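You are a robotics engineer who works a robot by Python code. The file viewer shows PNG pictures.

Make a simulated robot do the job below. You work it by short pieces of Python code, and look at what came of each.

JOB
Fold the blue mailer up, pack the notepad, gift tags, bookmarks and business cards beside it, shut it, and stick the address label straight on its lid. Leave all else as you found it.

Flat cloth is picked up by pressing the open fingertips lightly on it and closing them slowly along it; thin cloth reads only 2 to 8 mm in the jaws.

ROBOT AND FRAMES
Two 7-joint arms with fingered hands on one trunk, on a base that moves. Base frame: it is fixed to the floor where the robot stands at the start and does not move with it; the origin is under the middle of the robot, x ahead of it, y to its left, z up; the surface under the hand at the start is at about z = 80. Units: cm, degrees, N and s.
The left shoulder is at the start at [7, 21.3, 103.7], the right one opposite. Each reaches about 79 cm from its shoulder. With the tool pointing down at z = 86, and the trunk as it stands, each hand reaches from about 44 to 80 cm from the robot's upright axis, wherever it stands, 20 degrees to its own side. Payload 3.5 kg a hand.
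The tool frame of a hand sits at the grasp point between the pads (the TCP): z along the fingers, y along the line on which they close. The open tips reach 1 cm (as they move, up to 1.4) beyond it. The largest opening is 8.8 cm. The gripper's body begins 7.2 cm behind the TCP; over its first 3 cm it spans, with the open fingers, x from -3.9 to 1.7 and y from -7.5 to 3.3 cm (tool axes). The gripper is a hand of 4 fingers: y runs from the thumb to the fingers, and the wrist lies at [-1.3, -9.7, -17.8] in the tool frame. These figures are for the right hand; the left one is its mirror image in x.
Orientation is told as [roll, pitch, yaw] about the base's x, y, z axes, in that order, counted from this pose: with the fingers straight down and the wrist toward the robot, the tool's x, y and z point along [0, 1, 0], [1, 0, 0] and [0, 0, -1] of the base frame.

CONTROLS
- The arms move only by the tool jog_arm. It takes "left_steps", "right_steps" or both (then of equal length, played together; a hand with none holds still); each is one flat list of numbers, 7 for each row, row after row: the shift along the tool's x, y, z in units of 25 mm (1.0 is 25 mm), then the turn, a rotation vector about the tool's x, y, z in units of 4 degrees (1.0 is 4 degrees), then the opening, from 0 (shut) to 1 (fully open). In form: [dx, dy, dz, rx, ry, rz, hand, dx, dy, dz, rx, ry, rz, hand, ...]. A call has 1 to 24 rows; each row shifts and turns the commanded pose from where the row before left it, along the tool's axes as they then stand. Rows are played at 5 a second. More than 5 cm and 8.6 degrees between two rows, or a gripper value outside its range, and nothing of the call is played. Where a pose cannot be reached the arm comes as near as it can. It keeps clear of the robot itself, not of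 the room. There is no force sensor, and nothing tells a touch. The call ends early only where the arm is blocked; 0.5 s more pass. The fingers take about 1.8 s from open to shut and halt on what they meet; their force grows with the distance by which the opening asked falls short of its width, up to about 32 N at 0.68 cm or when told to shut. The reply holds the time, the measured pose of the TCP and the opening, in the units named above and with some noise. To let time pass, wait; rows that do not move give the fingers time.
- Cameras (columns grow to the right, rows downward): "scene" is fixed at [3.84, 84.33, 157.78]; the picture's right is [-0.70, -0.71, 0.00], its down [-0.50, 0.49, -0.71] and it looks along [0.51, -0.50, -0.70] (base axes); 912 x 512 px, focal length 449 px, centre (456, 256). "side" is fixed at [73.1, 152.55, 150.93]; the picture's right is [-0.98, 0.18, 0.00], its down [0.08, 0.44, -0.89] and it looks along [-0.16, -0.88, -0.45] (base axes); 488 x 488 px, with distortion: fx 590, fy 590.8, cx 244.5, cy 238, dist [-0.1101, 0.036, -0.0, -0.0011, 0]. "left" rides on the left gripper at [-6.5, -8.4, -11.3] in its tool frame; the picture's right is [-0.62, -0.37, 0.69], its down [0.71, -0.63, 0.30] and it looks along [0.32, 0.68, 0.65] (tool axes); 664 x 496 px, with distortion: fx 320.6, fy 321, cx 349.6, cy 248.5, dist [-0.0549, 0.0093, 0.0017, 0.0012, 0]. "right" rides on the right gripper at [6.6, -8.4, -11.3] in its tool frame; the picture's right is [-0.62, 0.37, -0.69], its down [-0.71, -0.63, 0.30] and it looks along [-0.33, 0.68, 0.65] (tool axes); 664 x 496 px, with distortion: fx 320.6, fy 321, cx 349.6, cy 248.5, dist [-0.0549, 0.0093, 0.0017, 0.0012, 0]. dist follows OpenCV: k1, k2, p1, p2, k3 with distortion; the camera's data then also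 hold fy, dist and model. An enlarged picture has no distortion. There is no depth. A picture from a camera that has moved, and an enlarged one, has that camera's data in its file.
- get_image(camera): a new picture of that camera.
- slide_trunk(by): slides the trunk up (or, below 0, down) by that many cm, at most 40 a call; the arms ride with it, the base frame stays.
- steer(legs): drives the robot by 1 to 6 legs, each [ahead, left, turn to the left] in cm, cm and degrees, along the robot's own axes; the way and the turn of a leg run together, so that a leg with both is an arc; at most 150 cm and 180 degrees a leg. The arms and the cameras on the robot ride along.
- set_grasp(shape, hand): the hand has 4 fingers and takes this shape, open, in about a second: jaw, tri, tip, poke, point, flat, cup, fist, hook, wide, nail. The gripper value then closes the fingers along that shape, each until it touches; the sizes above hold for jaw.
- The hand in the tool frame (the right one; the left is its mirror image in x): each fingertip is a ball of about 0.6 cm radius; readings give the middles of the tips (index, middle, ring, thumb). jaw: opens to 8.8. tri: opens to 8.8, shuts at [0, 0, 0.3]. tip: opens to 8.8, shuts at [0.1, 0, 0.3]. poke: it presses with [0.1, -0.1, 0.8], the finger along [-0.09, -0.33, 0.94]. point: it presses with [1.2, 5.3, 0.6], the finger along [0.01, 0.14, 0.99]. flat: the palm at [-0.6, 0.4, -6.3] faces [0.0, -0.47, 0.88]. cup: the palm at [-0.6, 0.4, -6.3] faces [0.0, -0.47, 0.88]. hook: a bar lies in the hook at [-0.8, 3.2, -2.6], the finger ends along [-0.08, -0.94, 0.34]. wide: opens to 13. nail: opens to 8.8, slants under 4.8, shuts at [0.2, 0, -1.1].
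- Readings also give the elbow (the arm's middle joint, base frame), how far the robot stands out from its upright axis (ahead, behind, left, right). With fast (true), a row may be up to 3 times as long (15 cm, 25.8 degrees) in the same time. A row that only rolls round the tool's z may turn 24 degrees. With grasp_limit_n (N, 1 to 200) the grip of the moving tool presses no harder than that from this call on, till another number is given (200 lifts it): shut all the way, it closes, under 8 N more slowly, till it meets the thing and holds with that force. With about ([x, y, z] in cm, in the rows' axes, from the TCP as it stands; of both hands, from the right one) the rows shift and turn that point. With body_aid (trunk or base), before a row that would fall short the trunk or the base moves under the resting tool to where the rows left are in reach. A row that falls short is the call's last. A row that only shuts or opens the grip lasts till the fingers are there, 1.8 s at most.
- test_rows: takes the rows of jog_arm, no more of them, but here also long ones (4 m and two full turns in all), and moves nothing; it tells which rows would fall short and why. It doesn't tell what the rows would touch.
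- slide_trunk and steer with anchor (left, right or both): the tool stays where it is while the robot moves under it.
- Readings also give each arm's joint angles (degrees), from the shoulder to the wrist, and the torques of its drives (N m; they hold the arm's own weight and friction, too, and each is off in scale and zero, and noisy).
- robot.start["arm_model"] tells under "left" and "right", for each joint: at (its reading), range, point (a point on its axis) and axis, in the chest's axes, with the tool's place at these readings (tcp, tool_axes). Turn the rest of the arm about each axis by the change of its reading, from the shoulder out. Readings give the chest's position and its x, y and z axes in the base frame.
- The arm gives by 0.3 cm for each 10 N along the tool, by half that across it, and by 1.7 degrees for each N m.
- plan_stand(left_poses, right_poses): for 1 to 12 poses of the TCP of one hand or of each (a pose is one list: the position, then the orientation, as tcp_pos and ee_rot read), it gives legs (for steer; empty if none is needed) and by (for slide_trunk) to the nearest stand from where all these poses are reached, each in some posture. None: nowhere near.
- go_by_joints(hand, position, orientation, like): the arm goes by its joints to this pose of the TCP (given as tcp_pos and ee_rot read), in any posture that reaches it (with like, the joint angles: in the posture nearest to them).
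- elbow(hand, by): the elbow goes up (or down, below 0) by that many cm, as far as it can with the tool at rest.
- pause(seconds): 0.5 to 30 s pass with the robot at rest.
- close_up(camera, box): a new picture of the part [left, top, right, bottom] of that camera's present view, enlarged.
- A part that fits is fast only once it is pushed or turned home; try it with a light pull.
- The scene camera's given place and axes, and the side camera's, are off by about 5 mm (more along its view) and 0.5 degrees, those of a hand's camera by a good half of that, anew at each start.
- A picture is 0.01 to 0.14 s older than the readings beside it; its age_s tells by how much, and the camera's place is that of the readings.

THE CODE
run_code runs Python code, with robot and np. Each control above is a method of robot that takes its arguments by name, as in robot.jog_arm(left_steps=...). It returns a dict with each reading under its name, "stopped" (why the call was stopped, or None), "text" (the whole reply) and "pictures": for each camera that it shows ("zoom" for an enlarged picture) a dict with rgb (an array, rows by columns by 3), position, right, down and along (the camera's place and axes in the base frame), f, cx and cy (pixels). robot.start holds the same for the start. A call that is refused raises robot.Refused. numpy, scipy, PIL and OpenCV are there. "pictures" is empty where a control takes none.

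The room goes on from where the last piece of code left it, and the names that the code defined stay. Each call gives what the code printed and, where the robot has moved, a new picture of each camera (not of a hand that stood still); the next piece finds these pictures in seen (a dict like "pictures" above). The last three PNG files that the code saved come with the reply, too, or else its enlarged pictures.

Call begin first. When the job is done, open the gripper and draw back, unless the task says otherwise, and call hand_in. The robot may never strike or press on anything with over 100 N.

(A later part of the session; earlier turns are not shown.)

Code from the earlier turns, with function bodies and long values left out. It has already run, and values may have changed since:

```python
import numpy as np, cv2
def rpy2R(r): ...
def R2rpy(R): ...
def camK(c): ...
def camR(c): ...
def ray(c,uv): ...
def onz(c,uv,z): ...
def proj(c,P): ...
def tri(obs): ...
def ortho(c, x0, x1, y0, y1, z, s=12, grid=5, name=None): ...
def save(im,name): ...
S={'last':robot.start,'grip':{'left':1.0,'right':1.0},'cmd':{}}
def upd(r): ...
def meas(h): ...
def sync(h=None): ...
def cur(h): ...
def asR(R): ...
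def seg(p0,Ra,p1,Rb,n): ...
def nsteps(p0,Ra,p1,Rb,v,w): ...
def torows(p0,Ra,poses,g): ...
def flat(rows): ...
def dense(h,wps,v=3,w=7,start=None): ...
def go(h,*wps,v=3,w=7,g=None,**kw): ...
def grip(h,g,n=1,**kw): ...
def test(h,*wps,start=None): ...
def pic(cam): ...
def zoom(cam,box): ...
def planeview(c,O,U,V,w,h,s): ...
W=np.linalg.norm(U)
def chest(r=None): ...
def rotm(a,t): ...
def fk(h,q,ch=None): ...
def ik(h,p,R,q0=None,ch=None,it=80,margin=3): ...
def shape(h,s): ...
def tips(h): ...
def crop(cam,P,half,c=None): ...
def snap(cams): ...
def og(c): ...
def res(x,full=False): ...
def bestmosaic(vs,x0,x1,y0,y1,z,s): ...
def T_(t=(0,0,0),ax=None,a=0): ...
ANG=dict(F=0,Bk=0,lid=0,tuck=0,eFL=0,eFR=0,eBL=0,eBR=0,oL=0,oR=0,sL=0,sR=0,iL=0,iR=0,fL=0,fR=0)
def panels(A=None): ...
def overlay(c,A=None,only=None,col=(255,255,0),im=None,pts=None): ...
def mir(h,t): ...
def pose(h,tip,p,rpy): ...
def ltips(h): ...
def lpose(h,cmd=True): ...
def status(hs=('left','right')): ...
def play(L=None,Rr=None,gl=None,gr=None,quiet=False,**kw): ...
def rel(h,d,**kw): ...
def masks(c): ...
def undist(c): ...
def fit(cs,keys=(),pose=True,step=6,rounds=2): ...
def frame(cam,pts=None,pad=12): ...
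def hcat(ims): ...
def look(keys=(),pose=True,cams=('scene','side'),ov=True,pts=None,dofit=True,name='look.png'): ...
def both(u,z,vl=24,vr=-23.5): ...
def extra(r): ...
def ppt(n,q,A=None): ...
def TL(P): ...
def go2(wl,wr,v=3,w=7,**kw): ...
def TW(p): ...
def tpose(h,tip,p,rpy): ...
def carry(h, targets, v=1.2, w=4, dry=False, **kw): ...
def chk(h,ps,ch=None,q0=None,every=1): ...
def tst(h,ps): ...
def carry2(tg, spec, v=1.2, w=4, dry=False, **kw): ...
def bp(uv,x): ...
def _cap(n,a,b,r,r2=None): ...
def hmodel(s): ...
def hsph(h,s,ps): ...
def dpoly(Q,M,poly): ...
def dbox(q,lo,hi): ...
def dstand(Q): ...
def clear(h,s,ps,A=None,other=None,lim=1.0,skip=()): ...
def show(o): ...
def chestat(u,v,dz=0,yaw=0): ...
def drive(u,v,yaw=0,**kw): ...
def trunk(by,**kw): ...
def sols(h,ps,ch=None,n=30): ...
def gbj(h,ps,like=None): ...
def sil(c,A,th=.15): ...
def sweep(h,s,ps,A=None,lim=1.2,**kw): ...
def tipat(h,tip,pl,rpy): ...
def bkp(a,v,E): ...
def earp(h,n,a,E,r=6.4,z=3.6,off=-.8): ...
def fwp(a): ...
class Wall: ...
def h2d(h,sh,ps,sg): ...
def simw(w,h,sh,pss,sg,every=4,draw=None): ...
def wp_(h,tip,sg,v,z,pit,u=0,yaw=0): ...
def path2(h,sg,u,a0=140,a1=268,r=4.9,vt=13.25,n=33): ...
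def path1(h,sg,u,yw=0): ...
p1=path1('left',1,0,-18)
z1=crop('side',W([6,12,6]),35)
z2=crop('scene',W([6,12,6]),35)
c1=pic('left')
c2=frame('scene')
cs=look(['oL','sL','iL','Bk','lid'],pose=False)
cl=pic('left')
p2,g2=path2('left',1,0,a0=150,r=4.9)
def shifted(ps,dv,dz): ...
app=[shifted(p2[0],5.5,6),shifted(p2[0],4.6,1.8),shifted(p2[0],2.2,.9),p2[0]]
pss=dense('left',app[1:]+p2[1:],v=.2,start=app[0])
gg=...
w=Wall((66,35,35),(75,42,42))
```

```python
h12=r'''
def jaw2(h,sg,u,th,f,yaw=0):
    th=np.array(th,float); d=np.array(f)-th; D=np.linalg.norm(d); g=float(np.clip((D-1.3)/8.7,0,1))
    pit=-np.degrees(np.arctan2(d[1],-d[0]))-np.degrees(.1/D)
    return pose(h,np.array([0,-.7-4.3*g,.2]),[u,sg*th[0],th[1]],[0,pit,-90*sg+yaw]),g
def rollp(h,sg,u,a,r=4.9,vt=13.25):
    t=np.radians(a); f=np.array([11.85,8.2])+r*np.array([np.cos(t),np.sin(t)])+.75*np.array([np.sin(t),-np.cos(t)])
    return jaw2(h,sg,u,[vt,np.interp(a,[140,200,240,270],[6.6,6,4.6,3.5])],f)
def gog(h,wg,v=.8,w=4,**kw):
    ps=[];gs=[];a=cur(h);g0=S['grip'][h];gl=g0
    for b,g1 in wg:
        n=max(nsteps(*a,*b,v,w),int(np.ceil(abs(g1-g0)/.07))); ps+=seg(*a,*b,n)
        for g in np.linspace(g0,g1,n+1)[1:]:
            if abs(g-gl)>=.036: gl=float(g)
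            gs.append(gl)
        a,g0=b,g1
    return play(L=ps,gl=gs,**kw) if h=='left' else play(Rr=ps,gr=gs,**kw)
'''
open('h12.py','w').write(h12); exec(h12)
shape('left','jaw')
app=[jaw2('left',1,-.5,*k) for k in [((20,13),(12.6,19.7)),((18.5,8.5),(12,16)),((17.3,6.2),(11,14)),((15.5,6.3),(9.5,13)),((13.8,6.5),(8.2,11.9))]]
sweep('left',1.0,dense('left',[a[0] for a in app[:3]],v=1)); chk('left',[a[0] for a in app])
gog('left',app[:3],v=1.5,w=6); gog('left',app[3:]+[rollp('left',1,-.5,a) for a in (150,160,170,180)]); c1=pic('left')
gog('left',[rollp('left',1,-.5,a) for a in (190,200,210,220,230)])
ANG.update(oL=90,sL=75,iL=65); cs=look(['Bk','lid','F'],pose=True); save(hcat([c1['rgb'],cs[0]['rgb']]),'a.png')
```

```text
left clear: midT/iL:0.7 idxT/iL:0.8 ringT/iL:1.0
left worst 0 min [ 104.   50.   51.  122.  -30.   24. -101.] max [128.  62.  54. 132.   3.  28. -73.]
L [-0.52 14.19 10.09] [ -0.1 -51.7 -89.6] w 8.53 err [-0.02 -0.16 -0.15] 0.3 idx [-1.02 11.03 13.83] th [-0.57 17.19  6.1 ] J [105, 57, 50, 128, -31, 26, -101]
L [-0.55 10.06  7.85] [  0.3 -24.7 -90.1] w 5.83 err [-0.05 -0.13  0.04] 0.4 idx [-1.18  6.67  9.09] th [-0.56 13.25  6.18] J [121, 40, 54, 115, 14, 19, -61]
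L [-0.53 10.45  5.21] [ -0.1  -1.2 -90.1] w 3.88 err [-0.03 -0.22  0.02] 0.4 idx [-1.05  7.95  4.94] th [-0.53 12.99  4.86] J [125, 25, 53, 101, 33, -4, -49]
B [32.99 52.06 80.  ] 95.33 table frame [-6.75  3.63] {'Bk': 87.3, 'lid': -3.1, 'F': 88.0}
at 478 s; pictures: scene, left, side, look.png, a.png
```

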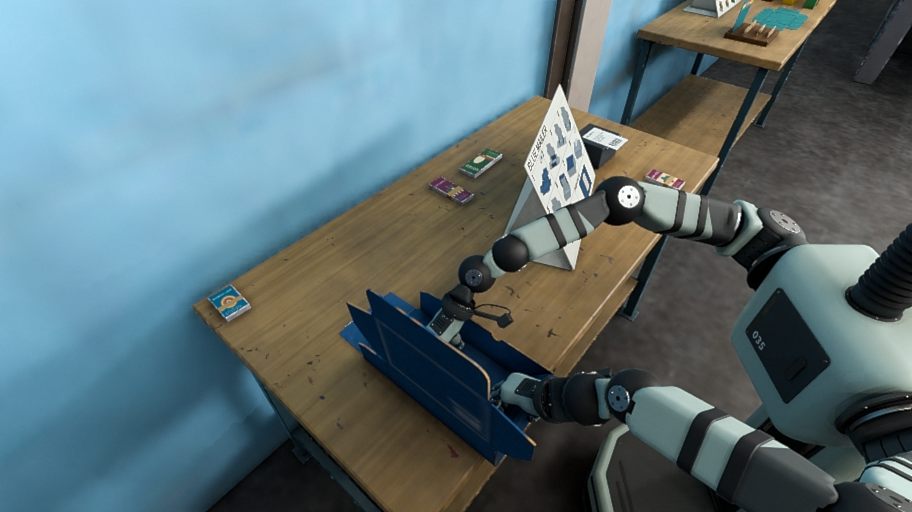

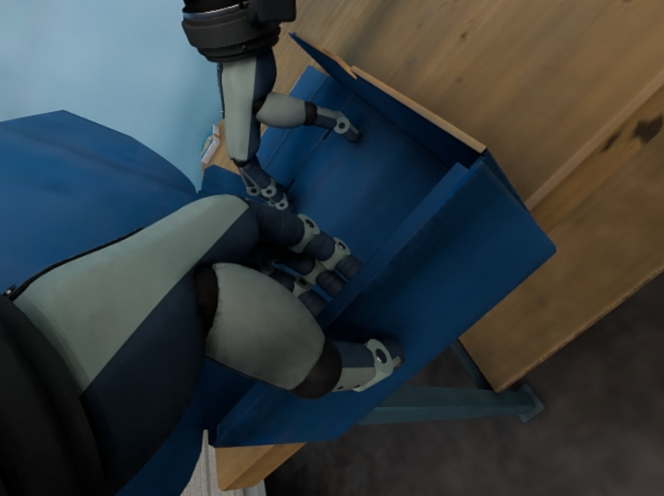

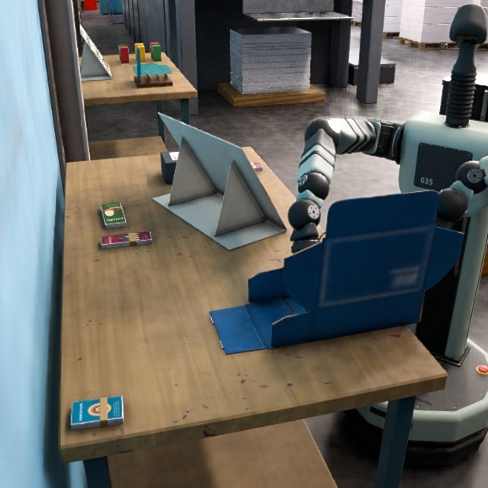

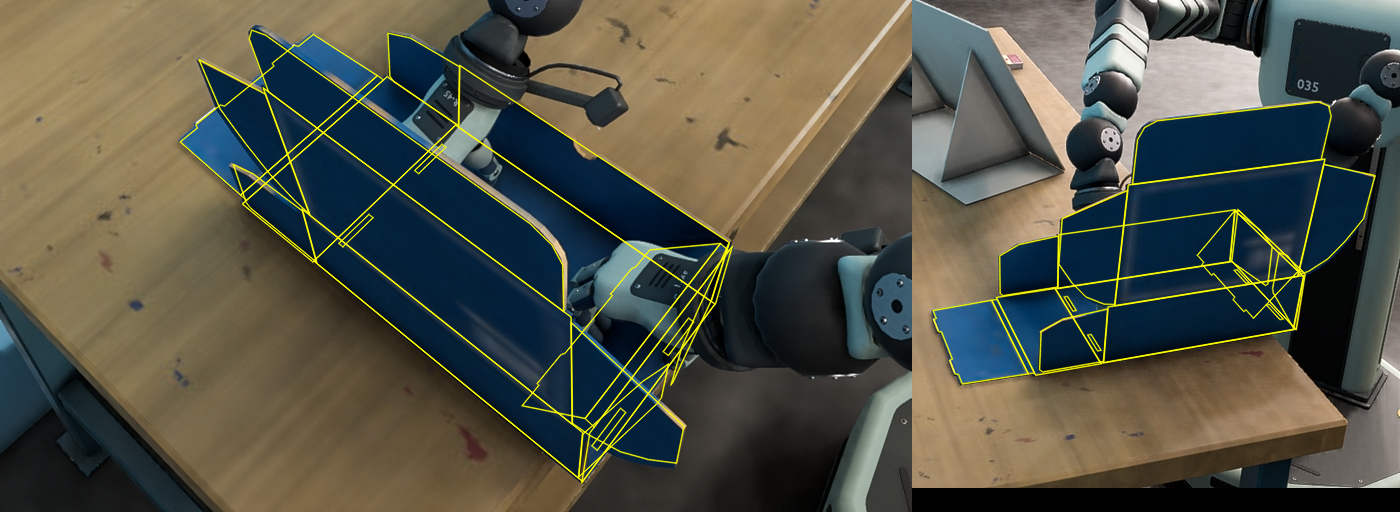

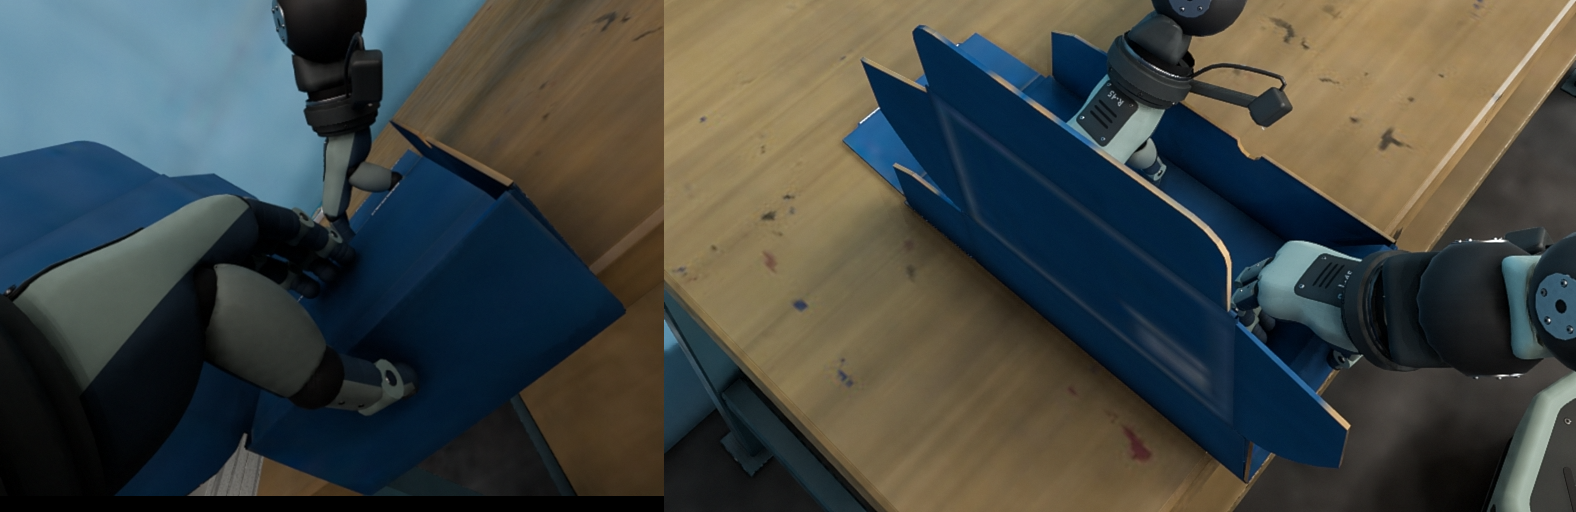

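```python
for aa in ((238,246),(252,258),(264,),(270,)):
    gog('left',[rollp('left',1,-.5,a,vt=13.35) for a in aa],v=.5); print(S['grip']['left'],S['last']['left_fingertips'],S['last']['left_joint torques'])
grip('left',.06,n=3); print(S['last']['left_fingertips'],S['last']['left_joint torques'])
z=crop('scene',W([-3,11,3]),40)
```

```text
L [-0.58 11.18  4.49] [ -0.1   3.3 -90. ] w 3.04 err [-0.08 -0.03  0.04] 0.2 idx [-1.17  9.33  4.07] th [-0.62 13.04  4.41] J [125, 23, 53, 98, 35, -8, -49]
0.33251873179233077 [[-0.58, 1.87, 0.31], [0.86, 2.01, 0.17], [2.22, 1.98, 0.03], [-0.04, -1.85, 0.19]] [12.62, -0.3, 4.61, -3.5, -0.53, 0.33, 0.03]
L [-0.48 11.5   4.17] [  0.    4.7 -89.9] w 2.14 err [ 0.02 -0.16  0.17] 0.2 idx [-0.96 10.04  3.71] th [-0.45 13.02  4.07] J [126, 22, 52, 98, 36, -9, -48]
0.22691423900399268 [[-0.48, 1.5, 0.34], [0.9, 1.59, 0.17], [2.29, 1.47, 0.0], [0.04, -1.5, 0.22]] [11.37, -0.04, 2.72, -2.61, -0.18, 0.4, -0.07]
L [-0.71 11.74  4.28] [  0.2   3.9 -90.1] w 1.87 err [-0.21 -0.17  0.47] 0.6 idx [-1.14 10.24  3.9 ] th [-0.62 13.18  4.24] J [126, 23, 52, 99, 36, -8, -48]
0.16965328127075205 [[-0.42, 1.52, 0.28], [0.85, 1.58, 0.31], [2.29, 1.47, 0.0], [0.09, -1.44, 0.14]] [9.52, -0.09, 1.61, -0.86, 0.7, -0.31, -0.02]
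L [-0.43 11.76  4.18] [  0.1   1.7 -89.7] w 1.71 err [ 0.07 -0.41  0.53] 0.9 idx [-1.49 10.49  3.91] th [-0.59 12.99  4.07] J [126, 25, 52, 101, 34, -5, -48]
0.11021510340405809 [[-1.07, 1.27, 0.23], [0.79, 1.43, 0.24], [2.35, 1.4, 0.01], [-0.16, -1.23, 0.15]] [8.17, -1.25, 1.67, 0.14, 0.72, -1.07, -0.04]
L [-0.59 12.05  3.97] [  0.    2.3 -89.9] w 1.11 err [-0.09 -0.12  0.32] 0.3 idx [-0.64 11.12  3.74] th [-0.58 12.72  3.97] J [126, 25, 52, 102, 34, -5, -48]
[[-0.05, 0.94, 0.19], [0.93, 0.91, 0.06], [2.31, 0.96, -0.11], [0.01, -0.67, 0.03]] [10.17, -0.41, 2.8, -3.06, -0.13, 0.21, 0.05]
at 485 s; pictures: scene, left, side, 525_zoom.png
```

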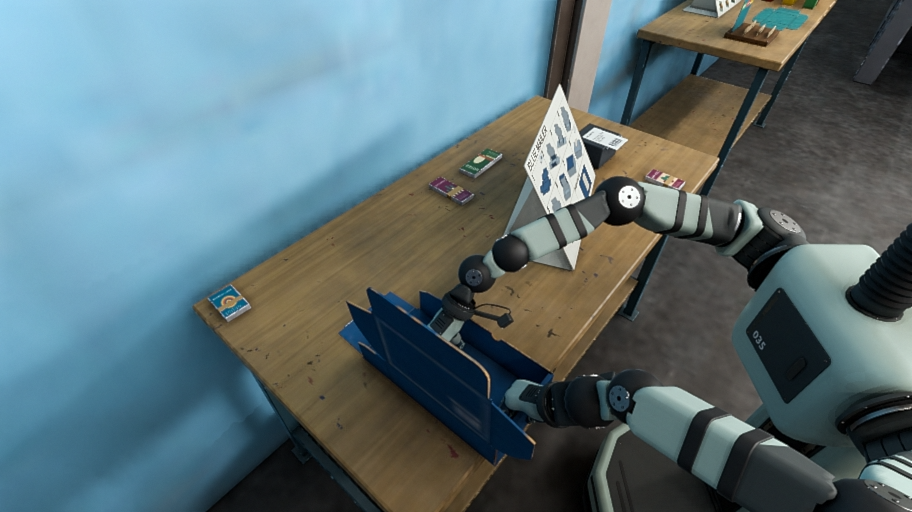

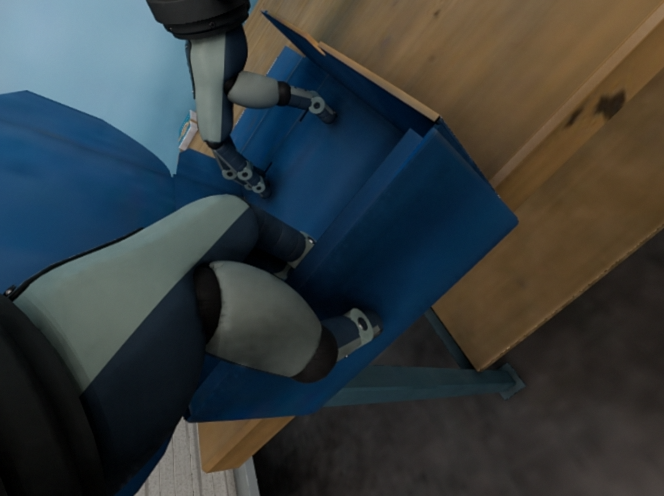

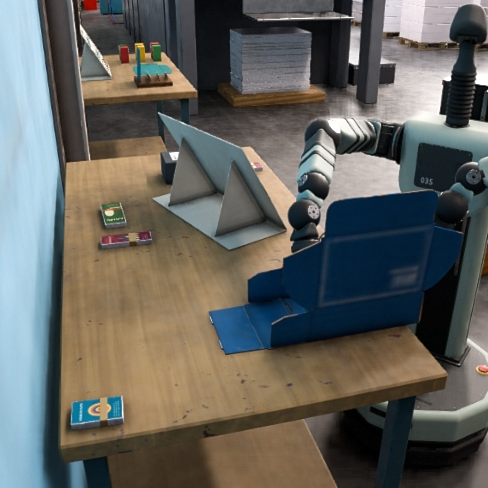

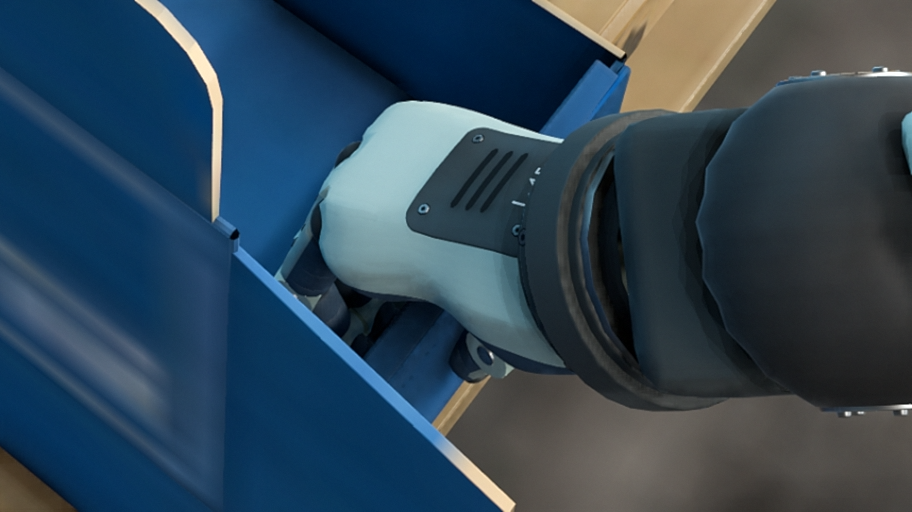

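```python
grip('left',0,n=2); rel('left',[0,0,-.2],quiet=True)
grip('left',.3,n=3,quiet=True); rel('left',[0,0,4],v=1.5,quiet=True); rel('left',[0,0,5],quiet=True)
go('left',pose('left','tcp',[-1,20,20],[0,-5,-80]))
ANG.update(oL=90,sL=90,iL=90,eFL=90,eBL=90); cs=look(['Bk','lid','F','oL'])
z=crop('scene',W([-2,11,3]),40); save(z['rgb'],'a.png')
```

```text
L [-0.49 12.23  4.06] [  0.1   2.2 -89.5] w 1.03 err [0.01 0.06 0.41] 0.6 idx [-1.28 11.42  3.84] th [-0.61 12.93  3.97] J [126, 25, 52, 102, 34, -5, -48]
L [-1.09 19.93 19.76] [ -0.   -5.4 -80. ] w 2.59 err [-0.09 -0.07 -0.24] 0.4 idx [-1.25 17.97 19.56] th [-1.46 21.88 19.31] J [150, 39, 60, 117, 49, -12, -34]
B [33.05 52.1  80.  ] 95.25 table frame [-6.69  3.67] {'Bk': 87.7, 'lid': -2.9, 'F': 88.0, 'oL': 162.8}
at 496 s; pictures: scene, left, side, look.png, a.png
```

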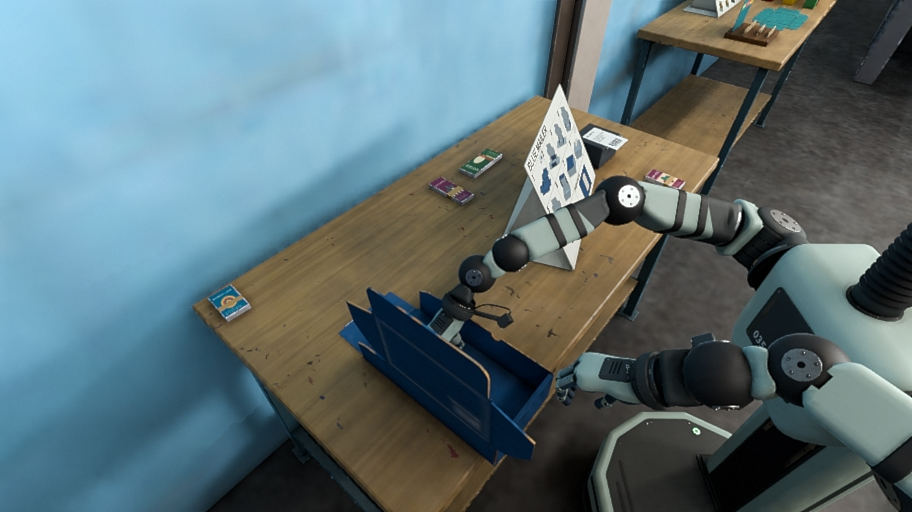

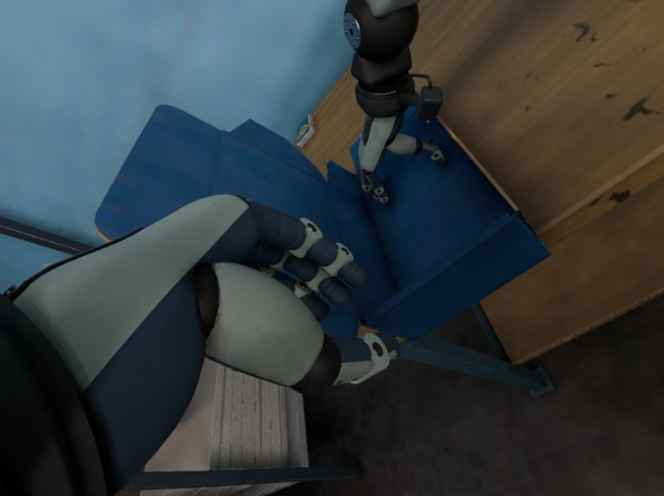

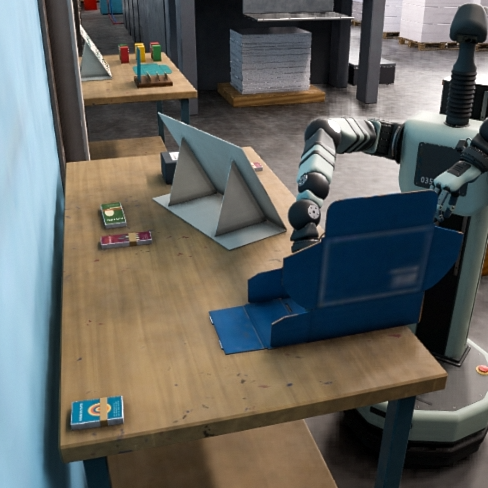

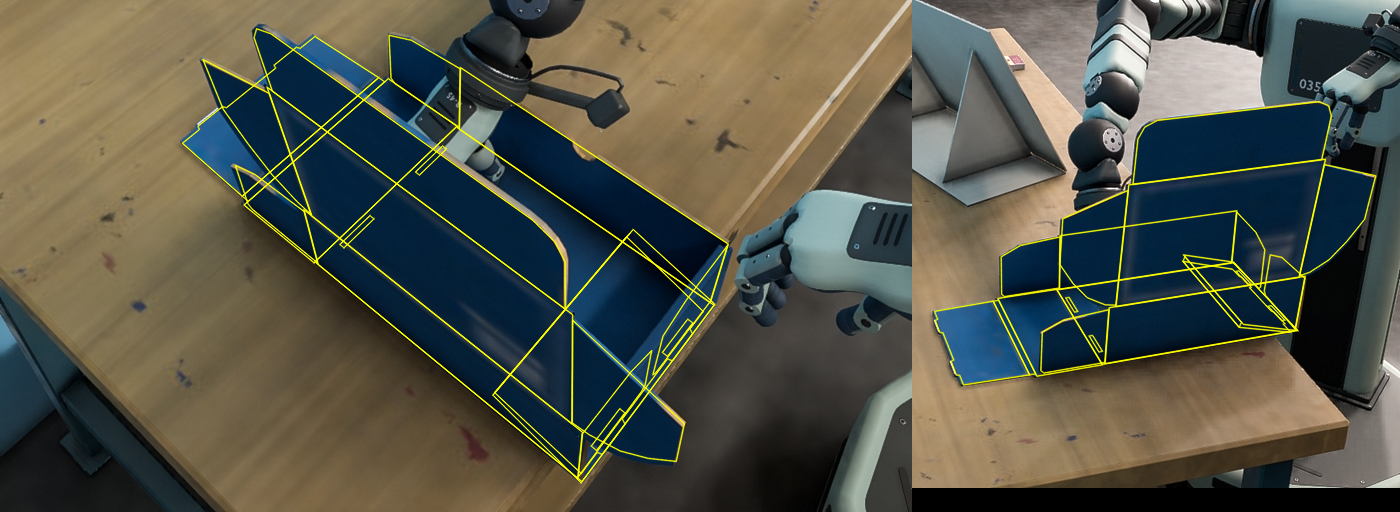

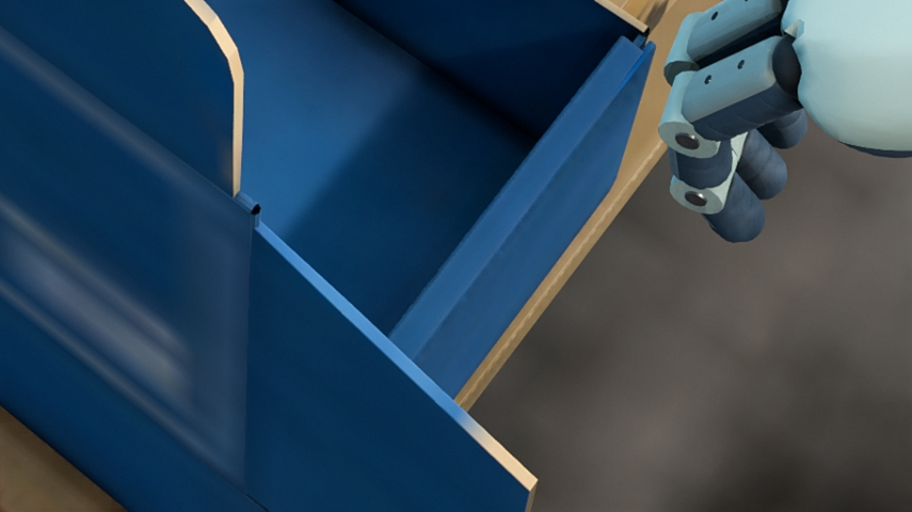

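```python
ANG.update(oL=90,Bk=87.5,lid=-3,F=88)
rel('right',[0,0,2],quiet=True); go('right',pose('right','tcp',[-1.5,-6,11],[0,0,-10]),pose('right','tcp',[-4,0,13],[0,0,5]),quiet=True)
c=pic('right'); z=crop('right',W([0,11.8,.5]),110,c); save(hcat([np.clip(z['rgb']*1.8,0,255).astype(np.uint8),overlay(z,only=['slot','iL'])]),'a.png')
go('right',pose('right','tcp',[-18,2,18],[0,0,-35]),quiet=True)
go('left',pose('left','tcp',[-6,26,20],[0,0,-60]),quiet=True)
```

```text
at 505 s; pictures: scene, right, left, side, a.png
```

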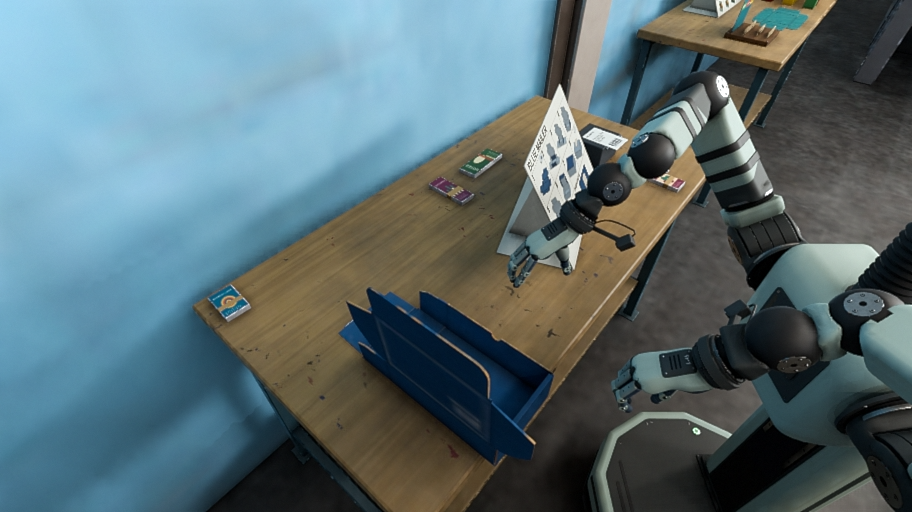

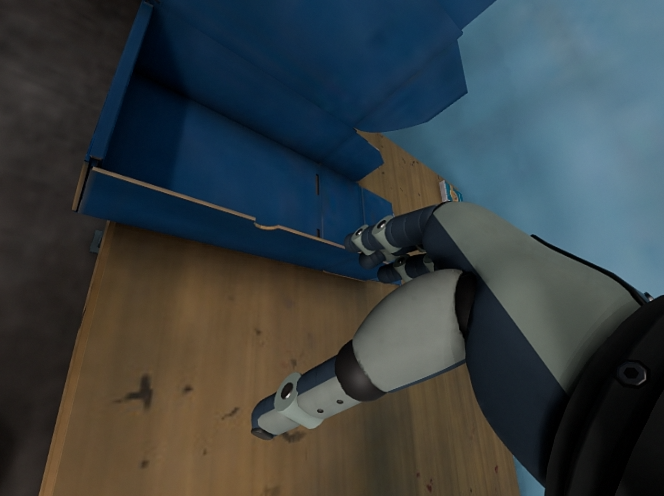

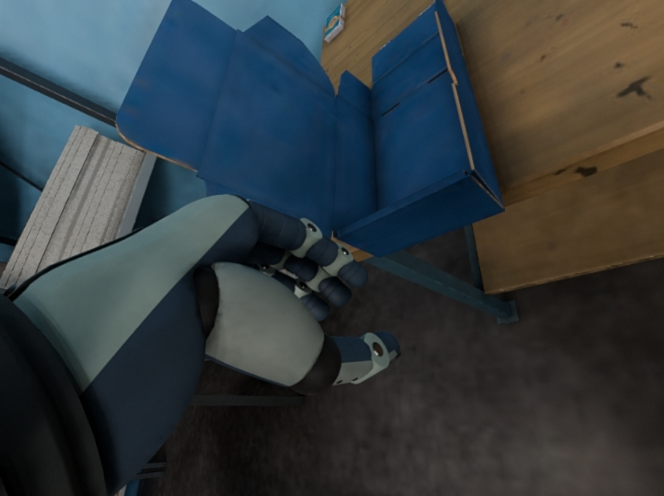

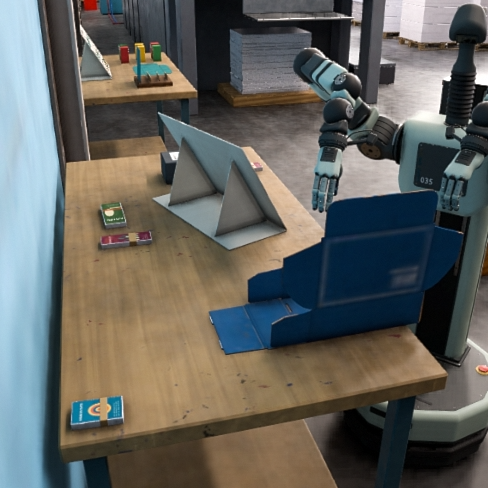

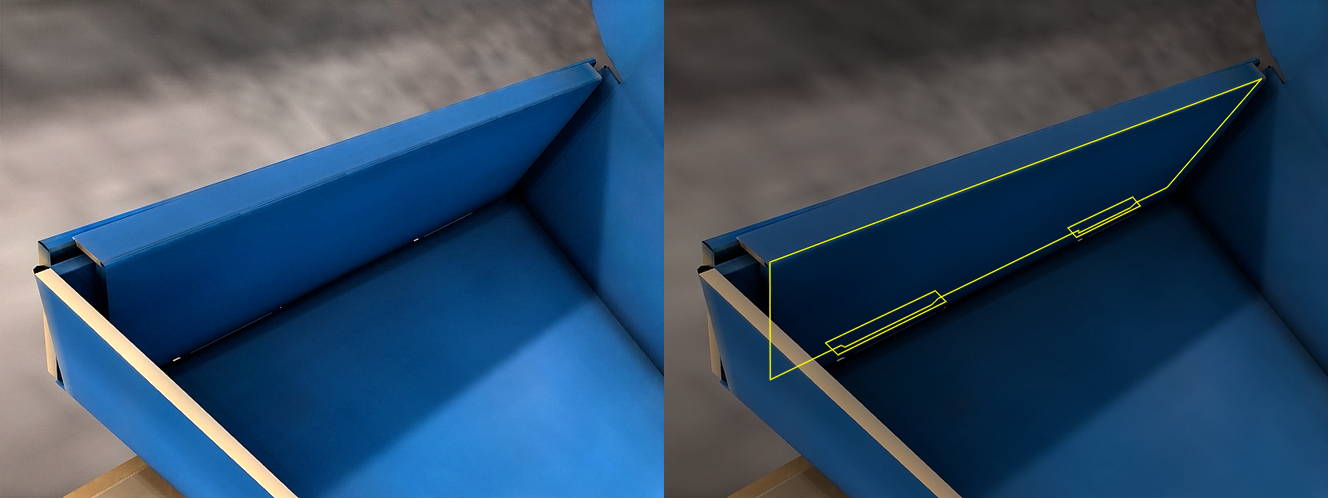

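```python
shape('left','poke'); grip('right',.5,quiet=True)
wl=[pose('left','poke',[1,17,9],[0,0,-80]),pose('left','poke',[1,14.3,6.3],[0,0,-80])]
wr=[pose('right','tcp',[-8.45,-8.5,12],[0,0,-5]),pose('right','tcp',[-8.45,-8.5,5.5],[0,0,-5])]
sweep('left','poke',dense('left',wl)); sweep('right',.5,dense('right',wr))
go('right',*wr,quiet=True); grip('right',0,n=2); go('left',*wl)
spec={'right':('tcp',[-8.45,-8.5,5.5],32),'left':('poke',[1,13.2,6.3],5)}
P=carry2([(-4,3.6,80),(-3,3,30)],spec,dry=True); chk('left',P['left']); chk('right',P['right'])
```

```text
left clear: idx2/oL:0.1 idx2/sL:0.1 idx3/oL:0.4 mid2/oL:0.5 idx3/sL:0.5 mid1/sL:0.5 mid2/sL:0.5 mid1/iL:0.5 mid2/iL:0.5
right clear: 
R [-8.62 -8.46  5.59] [ 0.2 -0.2 -5. ] w 0.0 err [-0.17  0.04  0.09] 0.3 idx [-8.54 -7.95  5.29] th [-9.37 -8.35  5.37] J [118, 24, 48, 70, 27, -29, -70]
L [ 1.14 14.24  6.51] [ -0.2  -0.2 -79.9] w 0.0 err [-0.09  0.02 -0.04] 0.3 idx [ 0.87 14.3   6.32] th [ 0.6  14.47  9.83] J [129, 31, 56, 108, 42, 0, -40]
left worst 0.05 min [112.   9.  49.  48.  32. -31. -62.] max [127.  28.  56. 103.  41.  -2. -43.]
right worst 0.05 min [118.  19.  48.  70.  28. -26. -68.] max [127.  29.  56. 101.  61.   7.  -3.]
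at 516 s; pictures: scene, right, left, side
```

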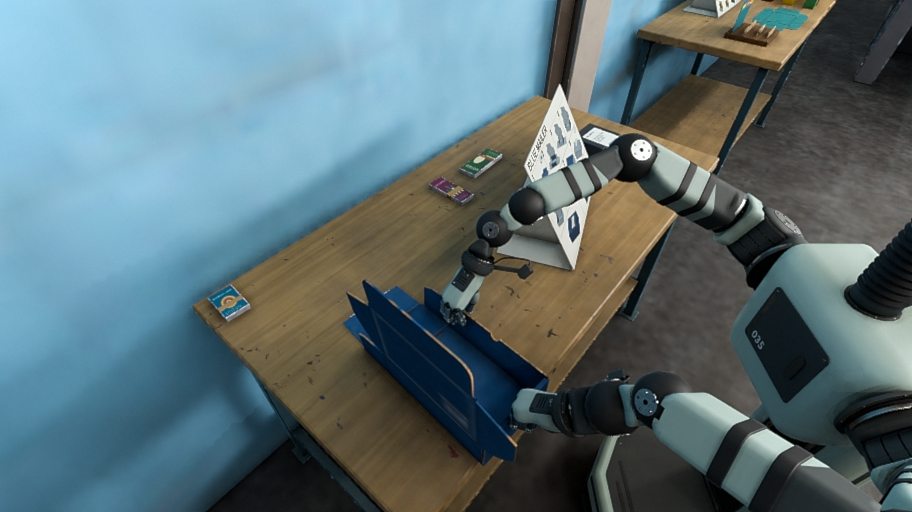

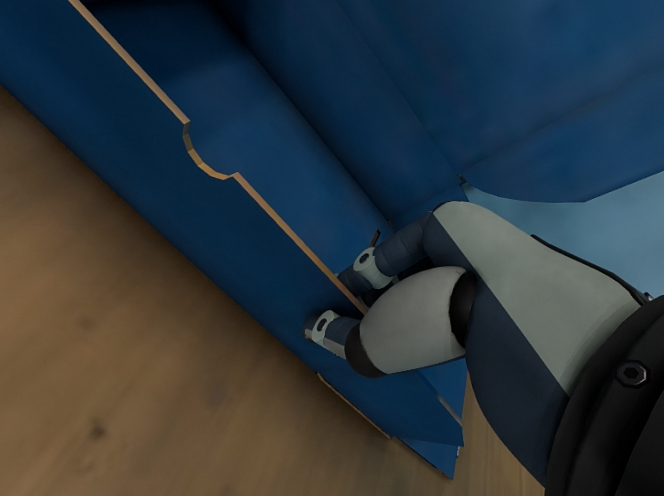

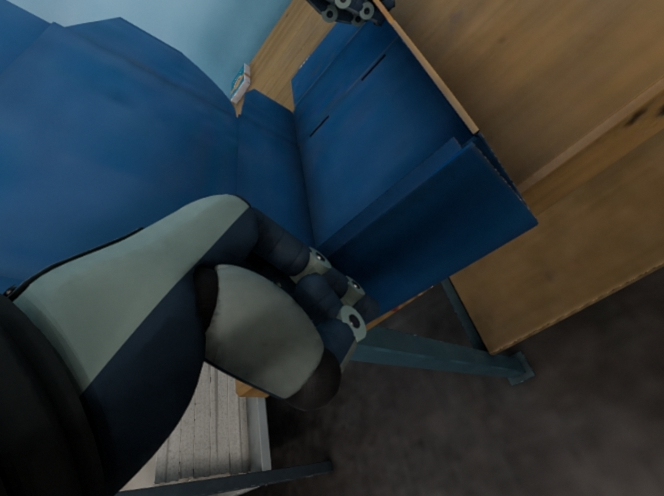

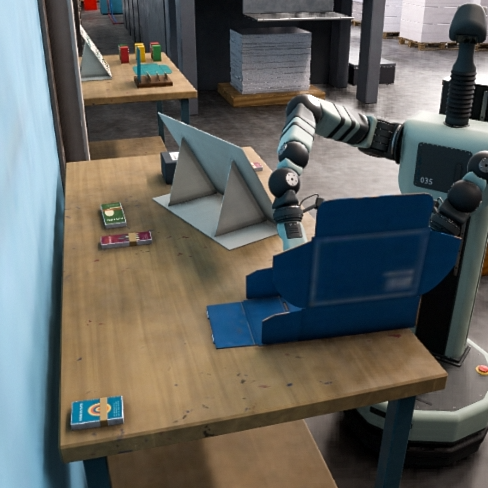

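```python
B['yaw']-=4; cs=[frame('scene'),frame('side')]; fit(cs,[])
pl=Lc(cur('right')[0]); print(pl)
go('left',pose('left','poke',[1,14.3,6.3],[0,0,-75]),quiet=True)
spec={'right':('tcp',pl,30),'left':('poke',[1,13.7,6.3],5)}
carry2([(-3.5,3.3,75),(-3,3,30)],spec)
cs=look(['Bk','lid'])
```

```text
B [33.9  52.35 80.  ] 90.45 table frame [-5.82  3.85] {}
[-7.95 -8.33  5.5 ]
R [-8.01 -8.58  5.53] [ 0.1 -0.3  0. ] w 0.0 err [-0.06 -0.25  0.03] 0.3 idx [-7.93 -8.14  5.26] th [-8.77 -8.54  5.31] J [126, 18, 57, 100, 63, 8, -1]
L [ 1.29 13.78  6.54] [  0.1   0.  -24.8] w 0.0 err [ 0.1  -0.06 -0.01] 0.3 idx [ 1.21 13.59  6.3 ] th [ 0.8  13.45  9.86] J [113, 10, 48, 50, 32, -30, -61]
B [37.15 51.67 80.  ] 34.17 table frame [-2.64  2.9 ] {'Bk': 87.7, 'lid': -2.8}
at 520 s; pictures: scene, right, left, side, look.png
```

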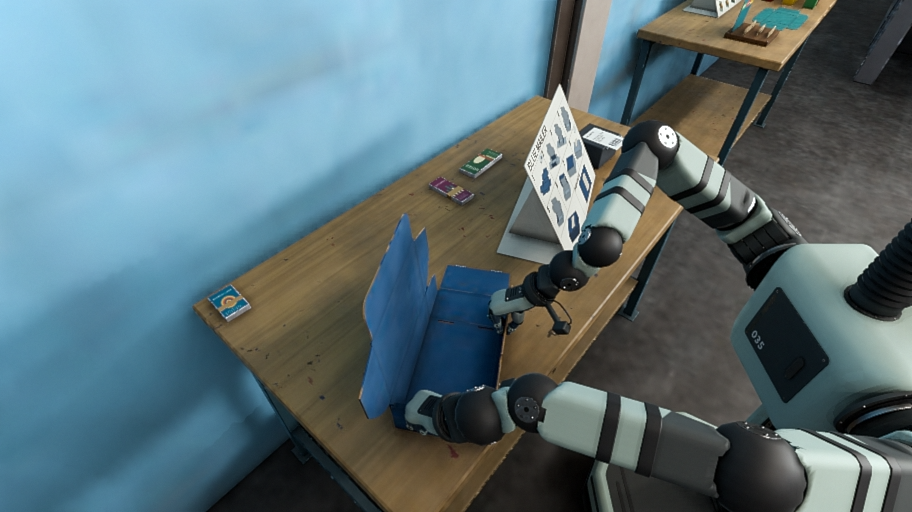

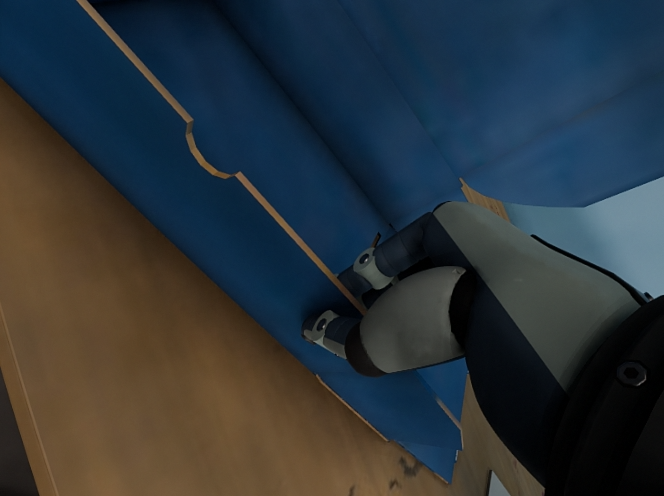

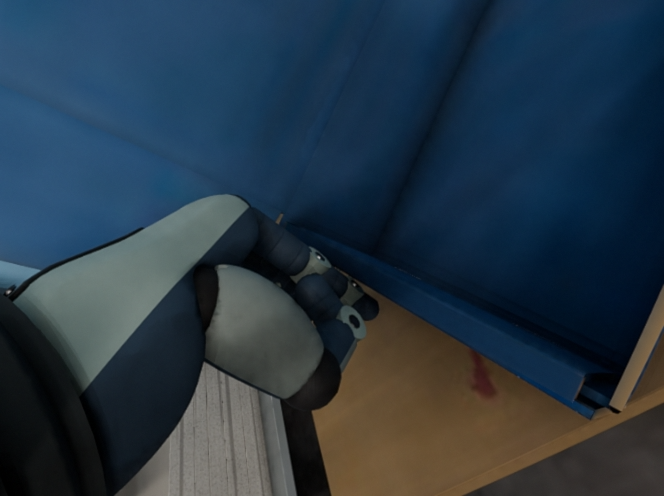

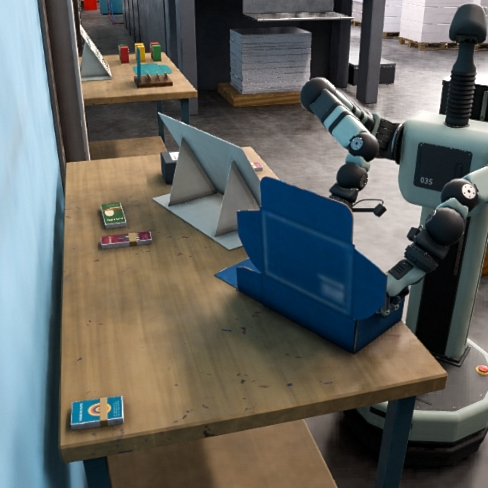

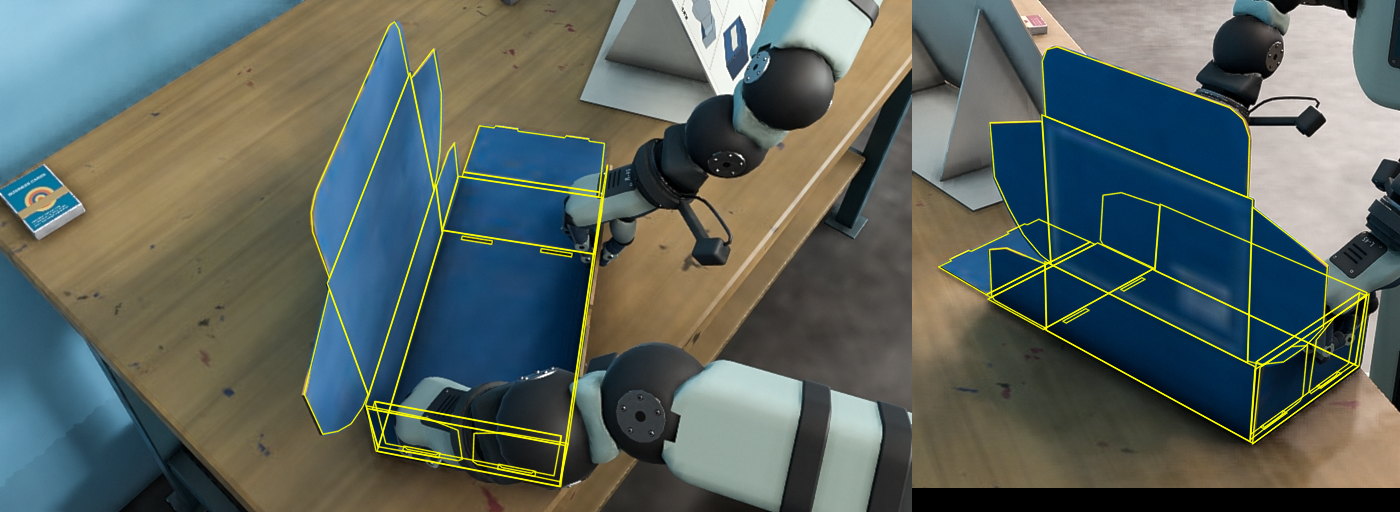

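```python
grip('right',.5,n=2,quiet=True)
go2([pose('left','poke',[0,15.5,7],[0,0,-25]),pose('left','poke',[-3,16,15],[0,0,-15]),tpose('left','tcp',[-27,2,17],[0,0,35])],[pose('right','tcp',[-8.3,-8.5,9],[0,0,0]),pose('right','tcp',[-8.3,-8.5,15],[0,0,0]),tpose('right','tcp',[-12,-18,17],[0,0,40])],quiet=True)
drive(-66,-30,40); drive(-66,-30,0); drive(-63,6,0); status()
shape('left','jaw'); grip('left',.5,quiet=True)
wl=[pose('left','tcp',[-8.35,8,13],[0,0,-12]),pose('left','tcp',[-8.35,8,5.5],[0,0,-12])]
wr=[pose('right','tcp',[-8.35,-8.5,13],[0,0,0]),pose('right','tcp',[-8.35,-8.5,5.5],[0,0,0])]
sweep('left',.5,dense('left',wl),other=('right',.5,wr[1])); sweep('right',.5,dense('right',wr))
cs=look([])
```

```text
drive None  [-66.44 -30.29] 40.0
drive None  [-65.77 -29.85] 0.0
drive None  [-62.47   5.73] 0.0
L [-5.16 18.57 16.85] [ -0.2   0.  -34.6] w 0.0 err [0. 0. 0.] 0.0 idx [-5.28 18.4  16.61] th [-5.69 18.35 20.17] J [146, 29, 66, 118, 66, -8, -7]
R [-18.94  -2.56  17.01] [ -0.2  -0.2 -29.7] w 4.35 err [0. 0. 0.] 0.0 idx [-16.37  -3.53  16.71] th [-21.52  -1.15  16.76] J [149, 36, 65, 124, 71, -8, -4]
left clear: cam/other:-0.8
right clear: 
B [37.09 51.57 80.  ] 34.17 table frame [-2.71  2.8 ] {}
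at 535 s; pictures: scene, right, left, side, look.png
```

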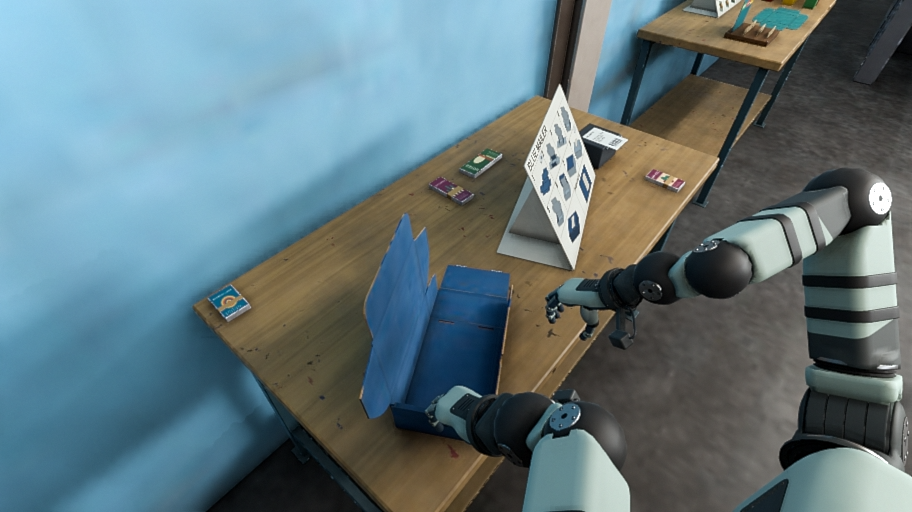

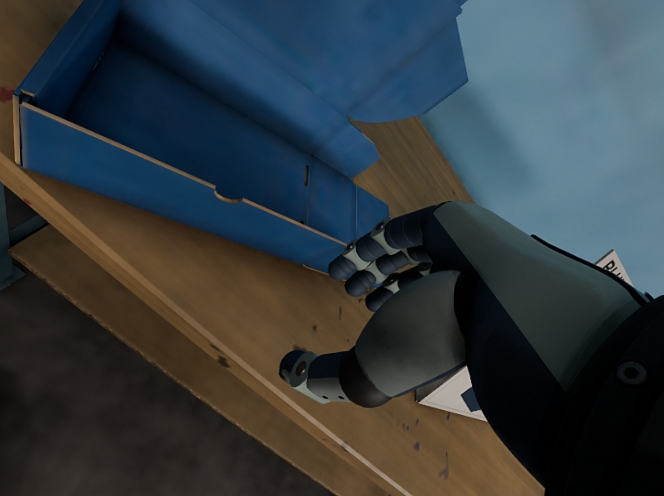

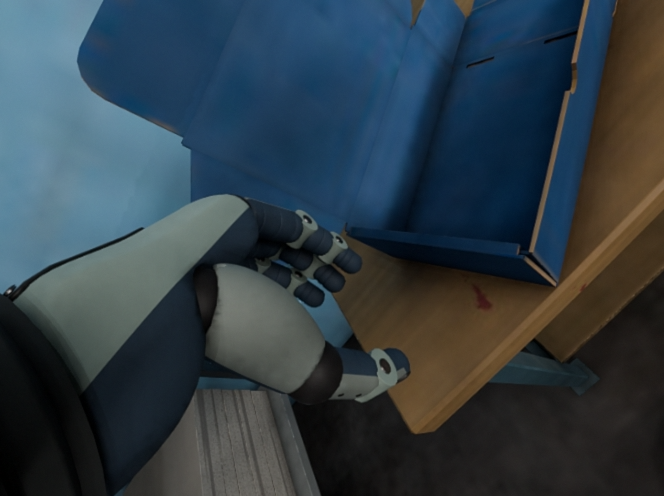

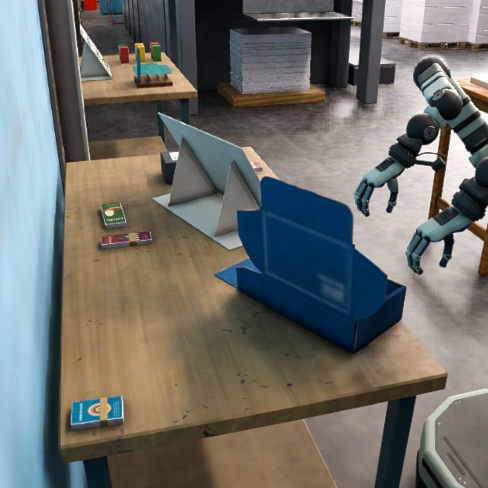

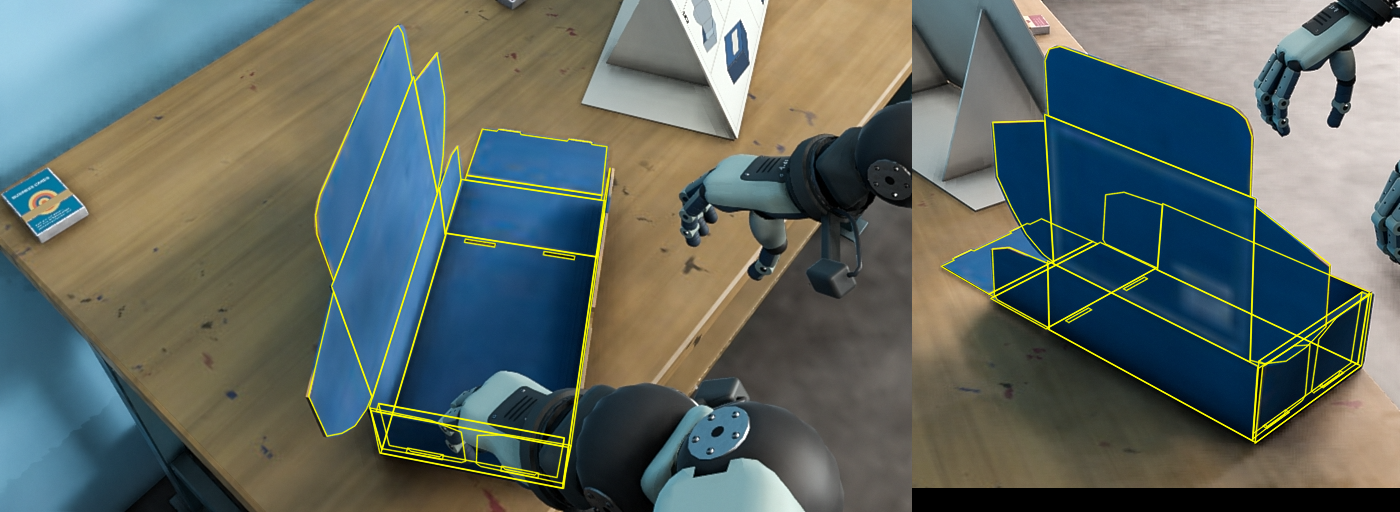

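```python
wl=[pose('left','tcp',[-8.45,7.5,13],[0,0,-20]),pose('left','tcp',[-8.45,7.5,5.5],[0,0,-20])]
wr=[pose('right','tcp',[-8.45,-9.5,13],[0,0,15]),pose('right','tcp',[-8.45,-9.5,5.5],[0,0,15])]
sweep('left',.5,dense('left',wl),other=('right',.5,wr[1]),lim=3)
go2(wl,wr,quiet=True); play(L=[cur('left')]*2,Rr=[cur('right')]*2,gl=0,gr=0)
spec={'right':('tcp',[-8.45,-9.5,5.5],-25),'left':('tcp',[-8.45,7.5,5.5],-66)}
P=carry2([(0,5,0),(-2,5,-50)],spec,dry=True); chk('left',P['left']); chk('right',P['right'])
carry2([(0,5,0),(-2,5,-50)],spec)
cs=look(['Bk','lid','F'])
```

```text
left clear: idxT/F:1.5 thT/F:2.0 idx2/F:2.0 idx3/F:2.0 midT/F:2.1 th3/F:2.1 th2/F:2.2 ring2/sL:2.3 ringT/sL:2.3
L [-8.42  7.25  5.64] [  0.2  -0.1 -19.9] w 0.03 err [ 0.03 -0.25  0.14] 0.3 idx [-8.14  6.54  5.27] th [-9.04  7.24  5.62] J [133, -3, 59, 103, 64, 0, 22]
R [-8.38 -9.67  5.33] [ 0.5 -0.1 14.7] w 0.0 err [ 0.07 -0.17 -0.17] 0.6 idx [-8.12 -9.2   4.97] th [-9.07 -9.68  5.14] J [121, 39, 55, 92, 37, -16, -72]
left worst 0.05 min [120.   0.  42.  70.  16. -41. -79.] max [133.  27.  58. 108.  61.   5.  18.]
right worst 0.05 min [122.  -5.  56.  94.  38. -13. -68.] max [127.  39.  67. 111.  81.  10.  33.]
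R [-8.32 -9.38  5.46] [ 0.   0.  24.7] w 0.0 err [ 0.13  0.12 -0.04] 0.4 idx [-8.17 -8.71  5.04] th [-9.07 -9.6   5.26] J [132, -7, 61, 101, 73, -6, 36]
L [-8.42  7.57  5.68] [  0.3   0.1 -15.7] w 0.03 err [0.03 0.07 0.18] 0.5 idx [-8.21  6.99  5.22] th [-9.11  7.76  5.44] J [121, 21, 41, 72, 16, -40, -78]
B [37.61 54.22 80.  ] -45.13 table frame [-1.97  5.4 ] {'Bk': 87.7, 'lid': -2.8, 'F': 98.1}
at 547 s; pictures: scene, right, left, side, look.png
```

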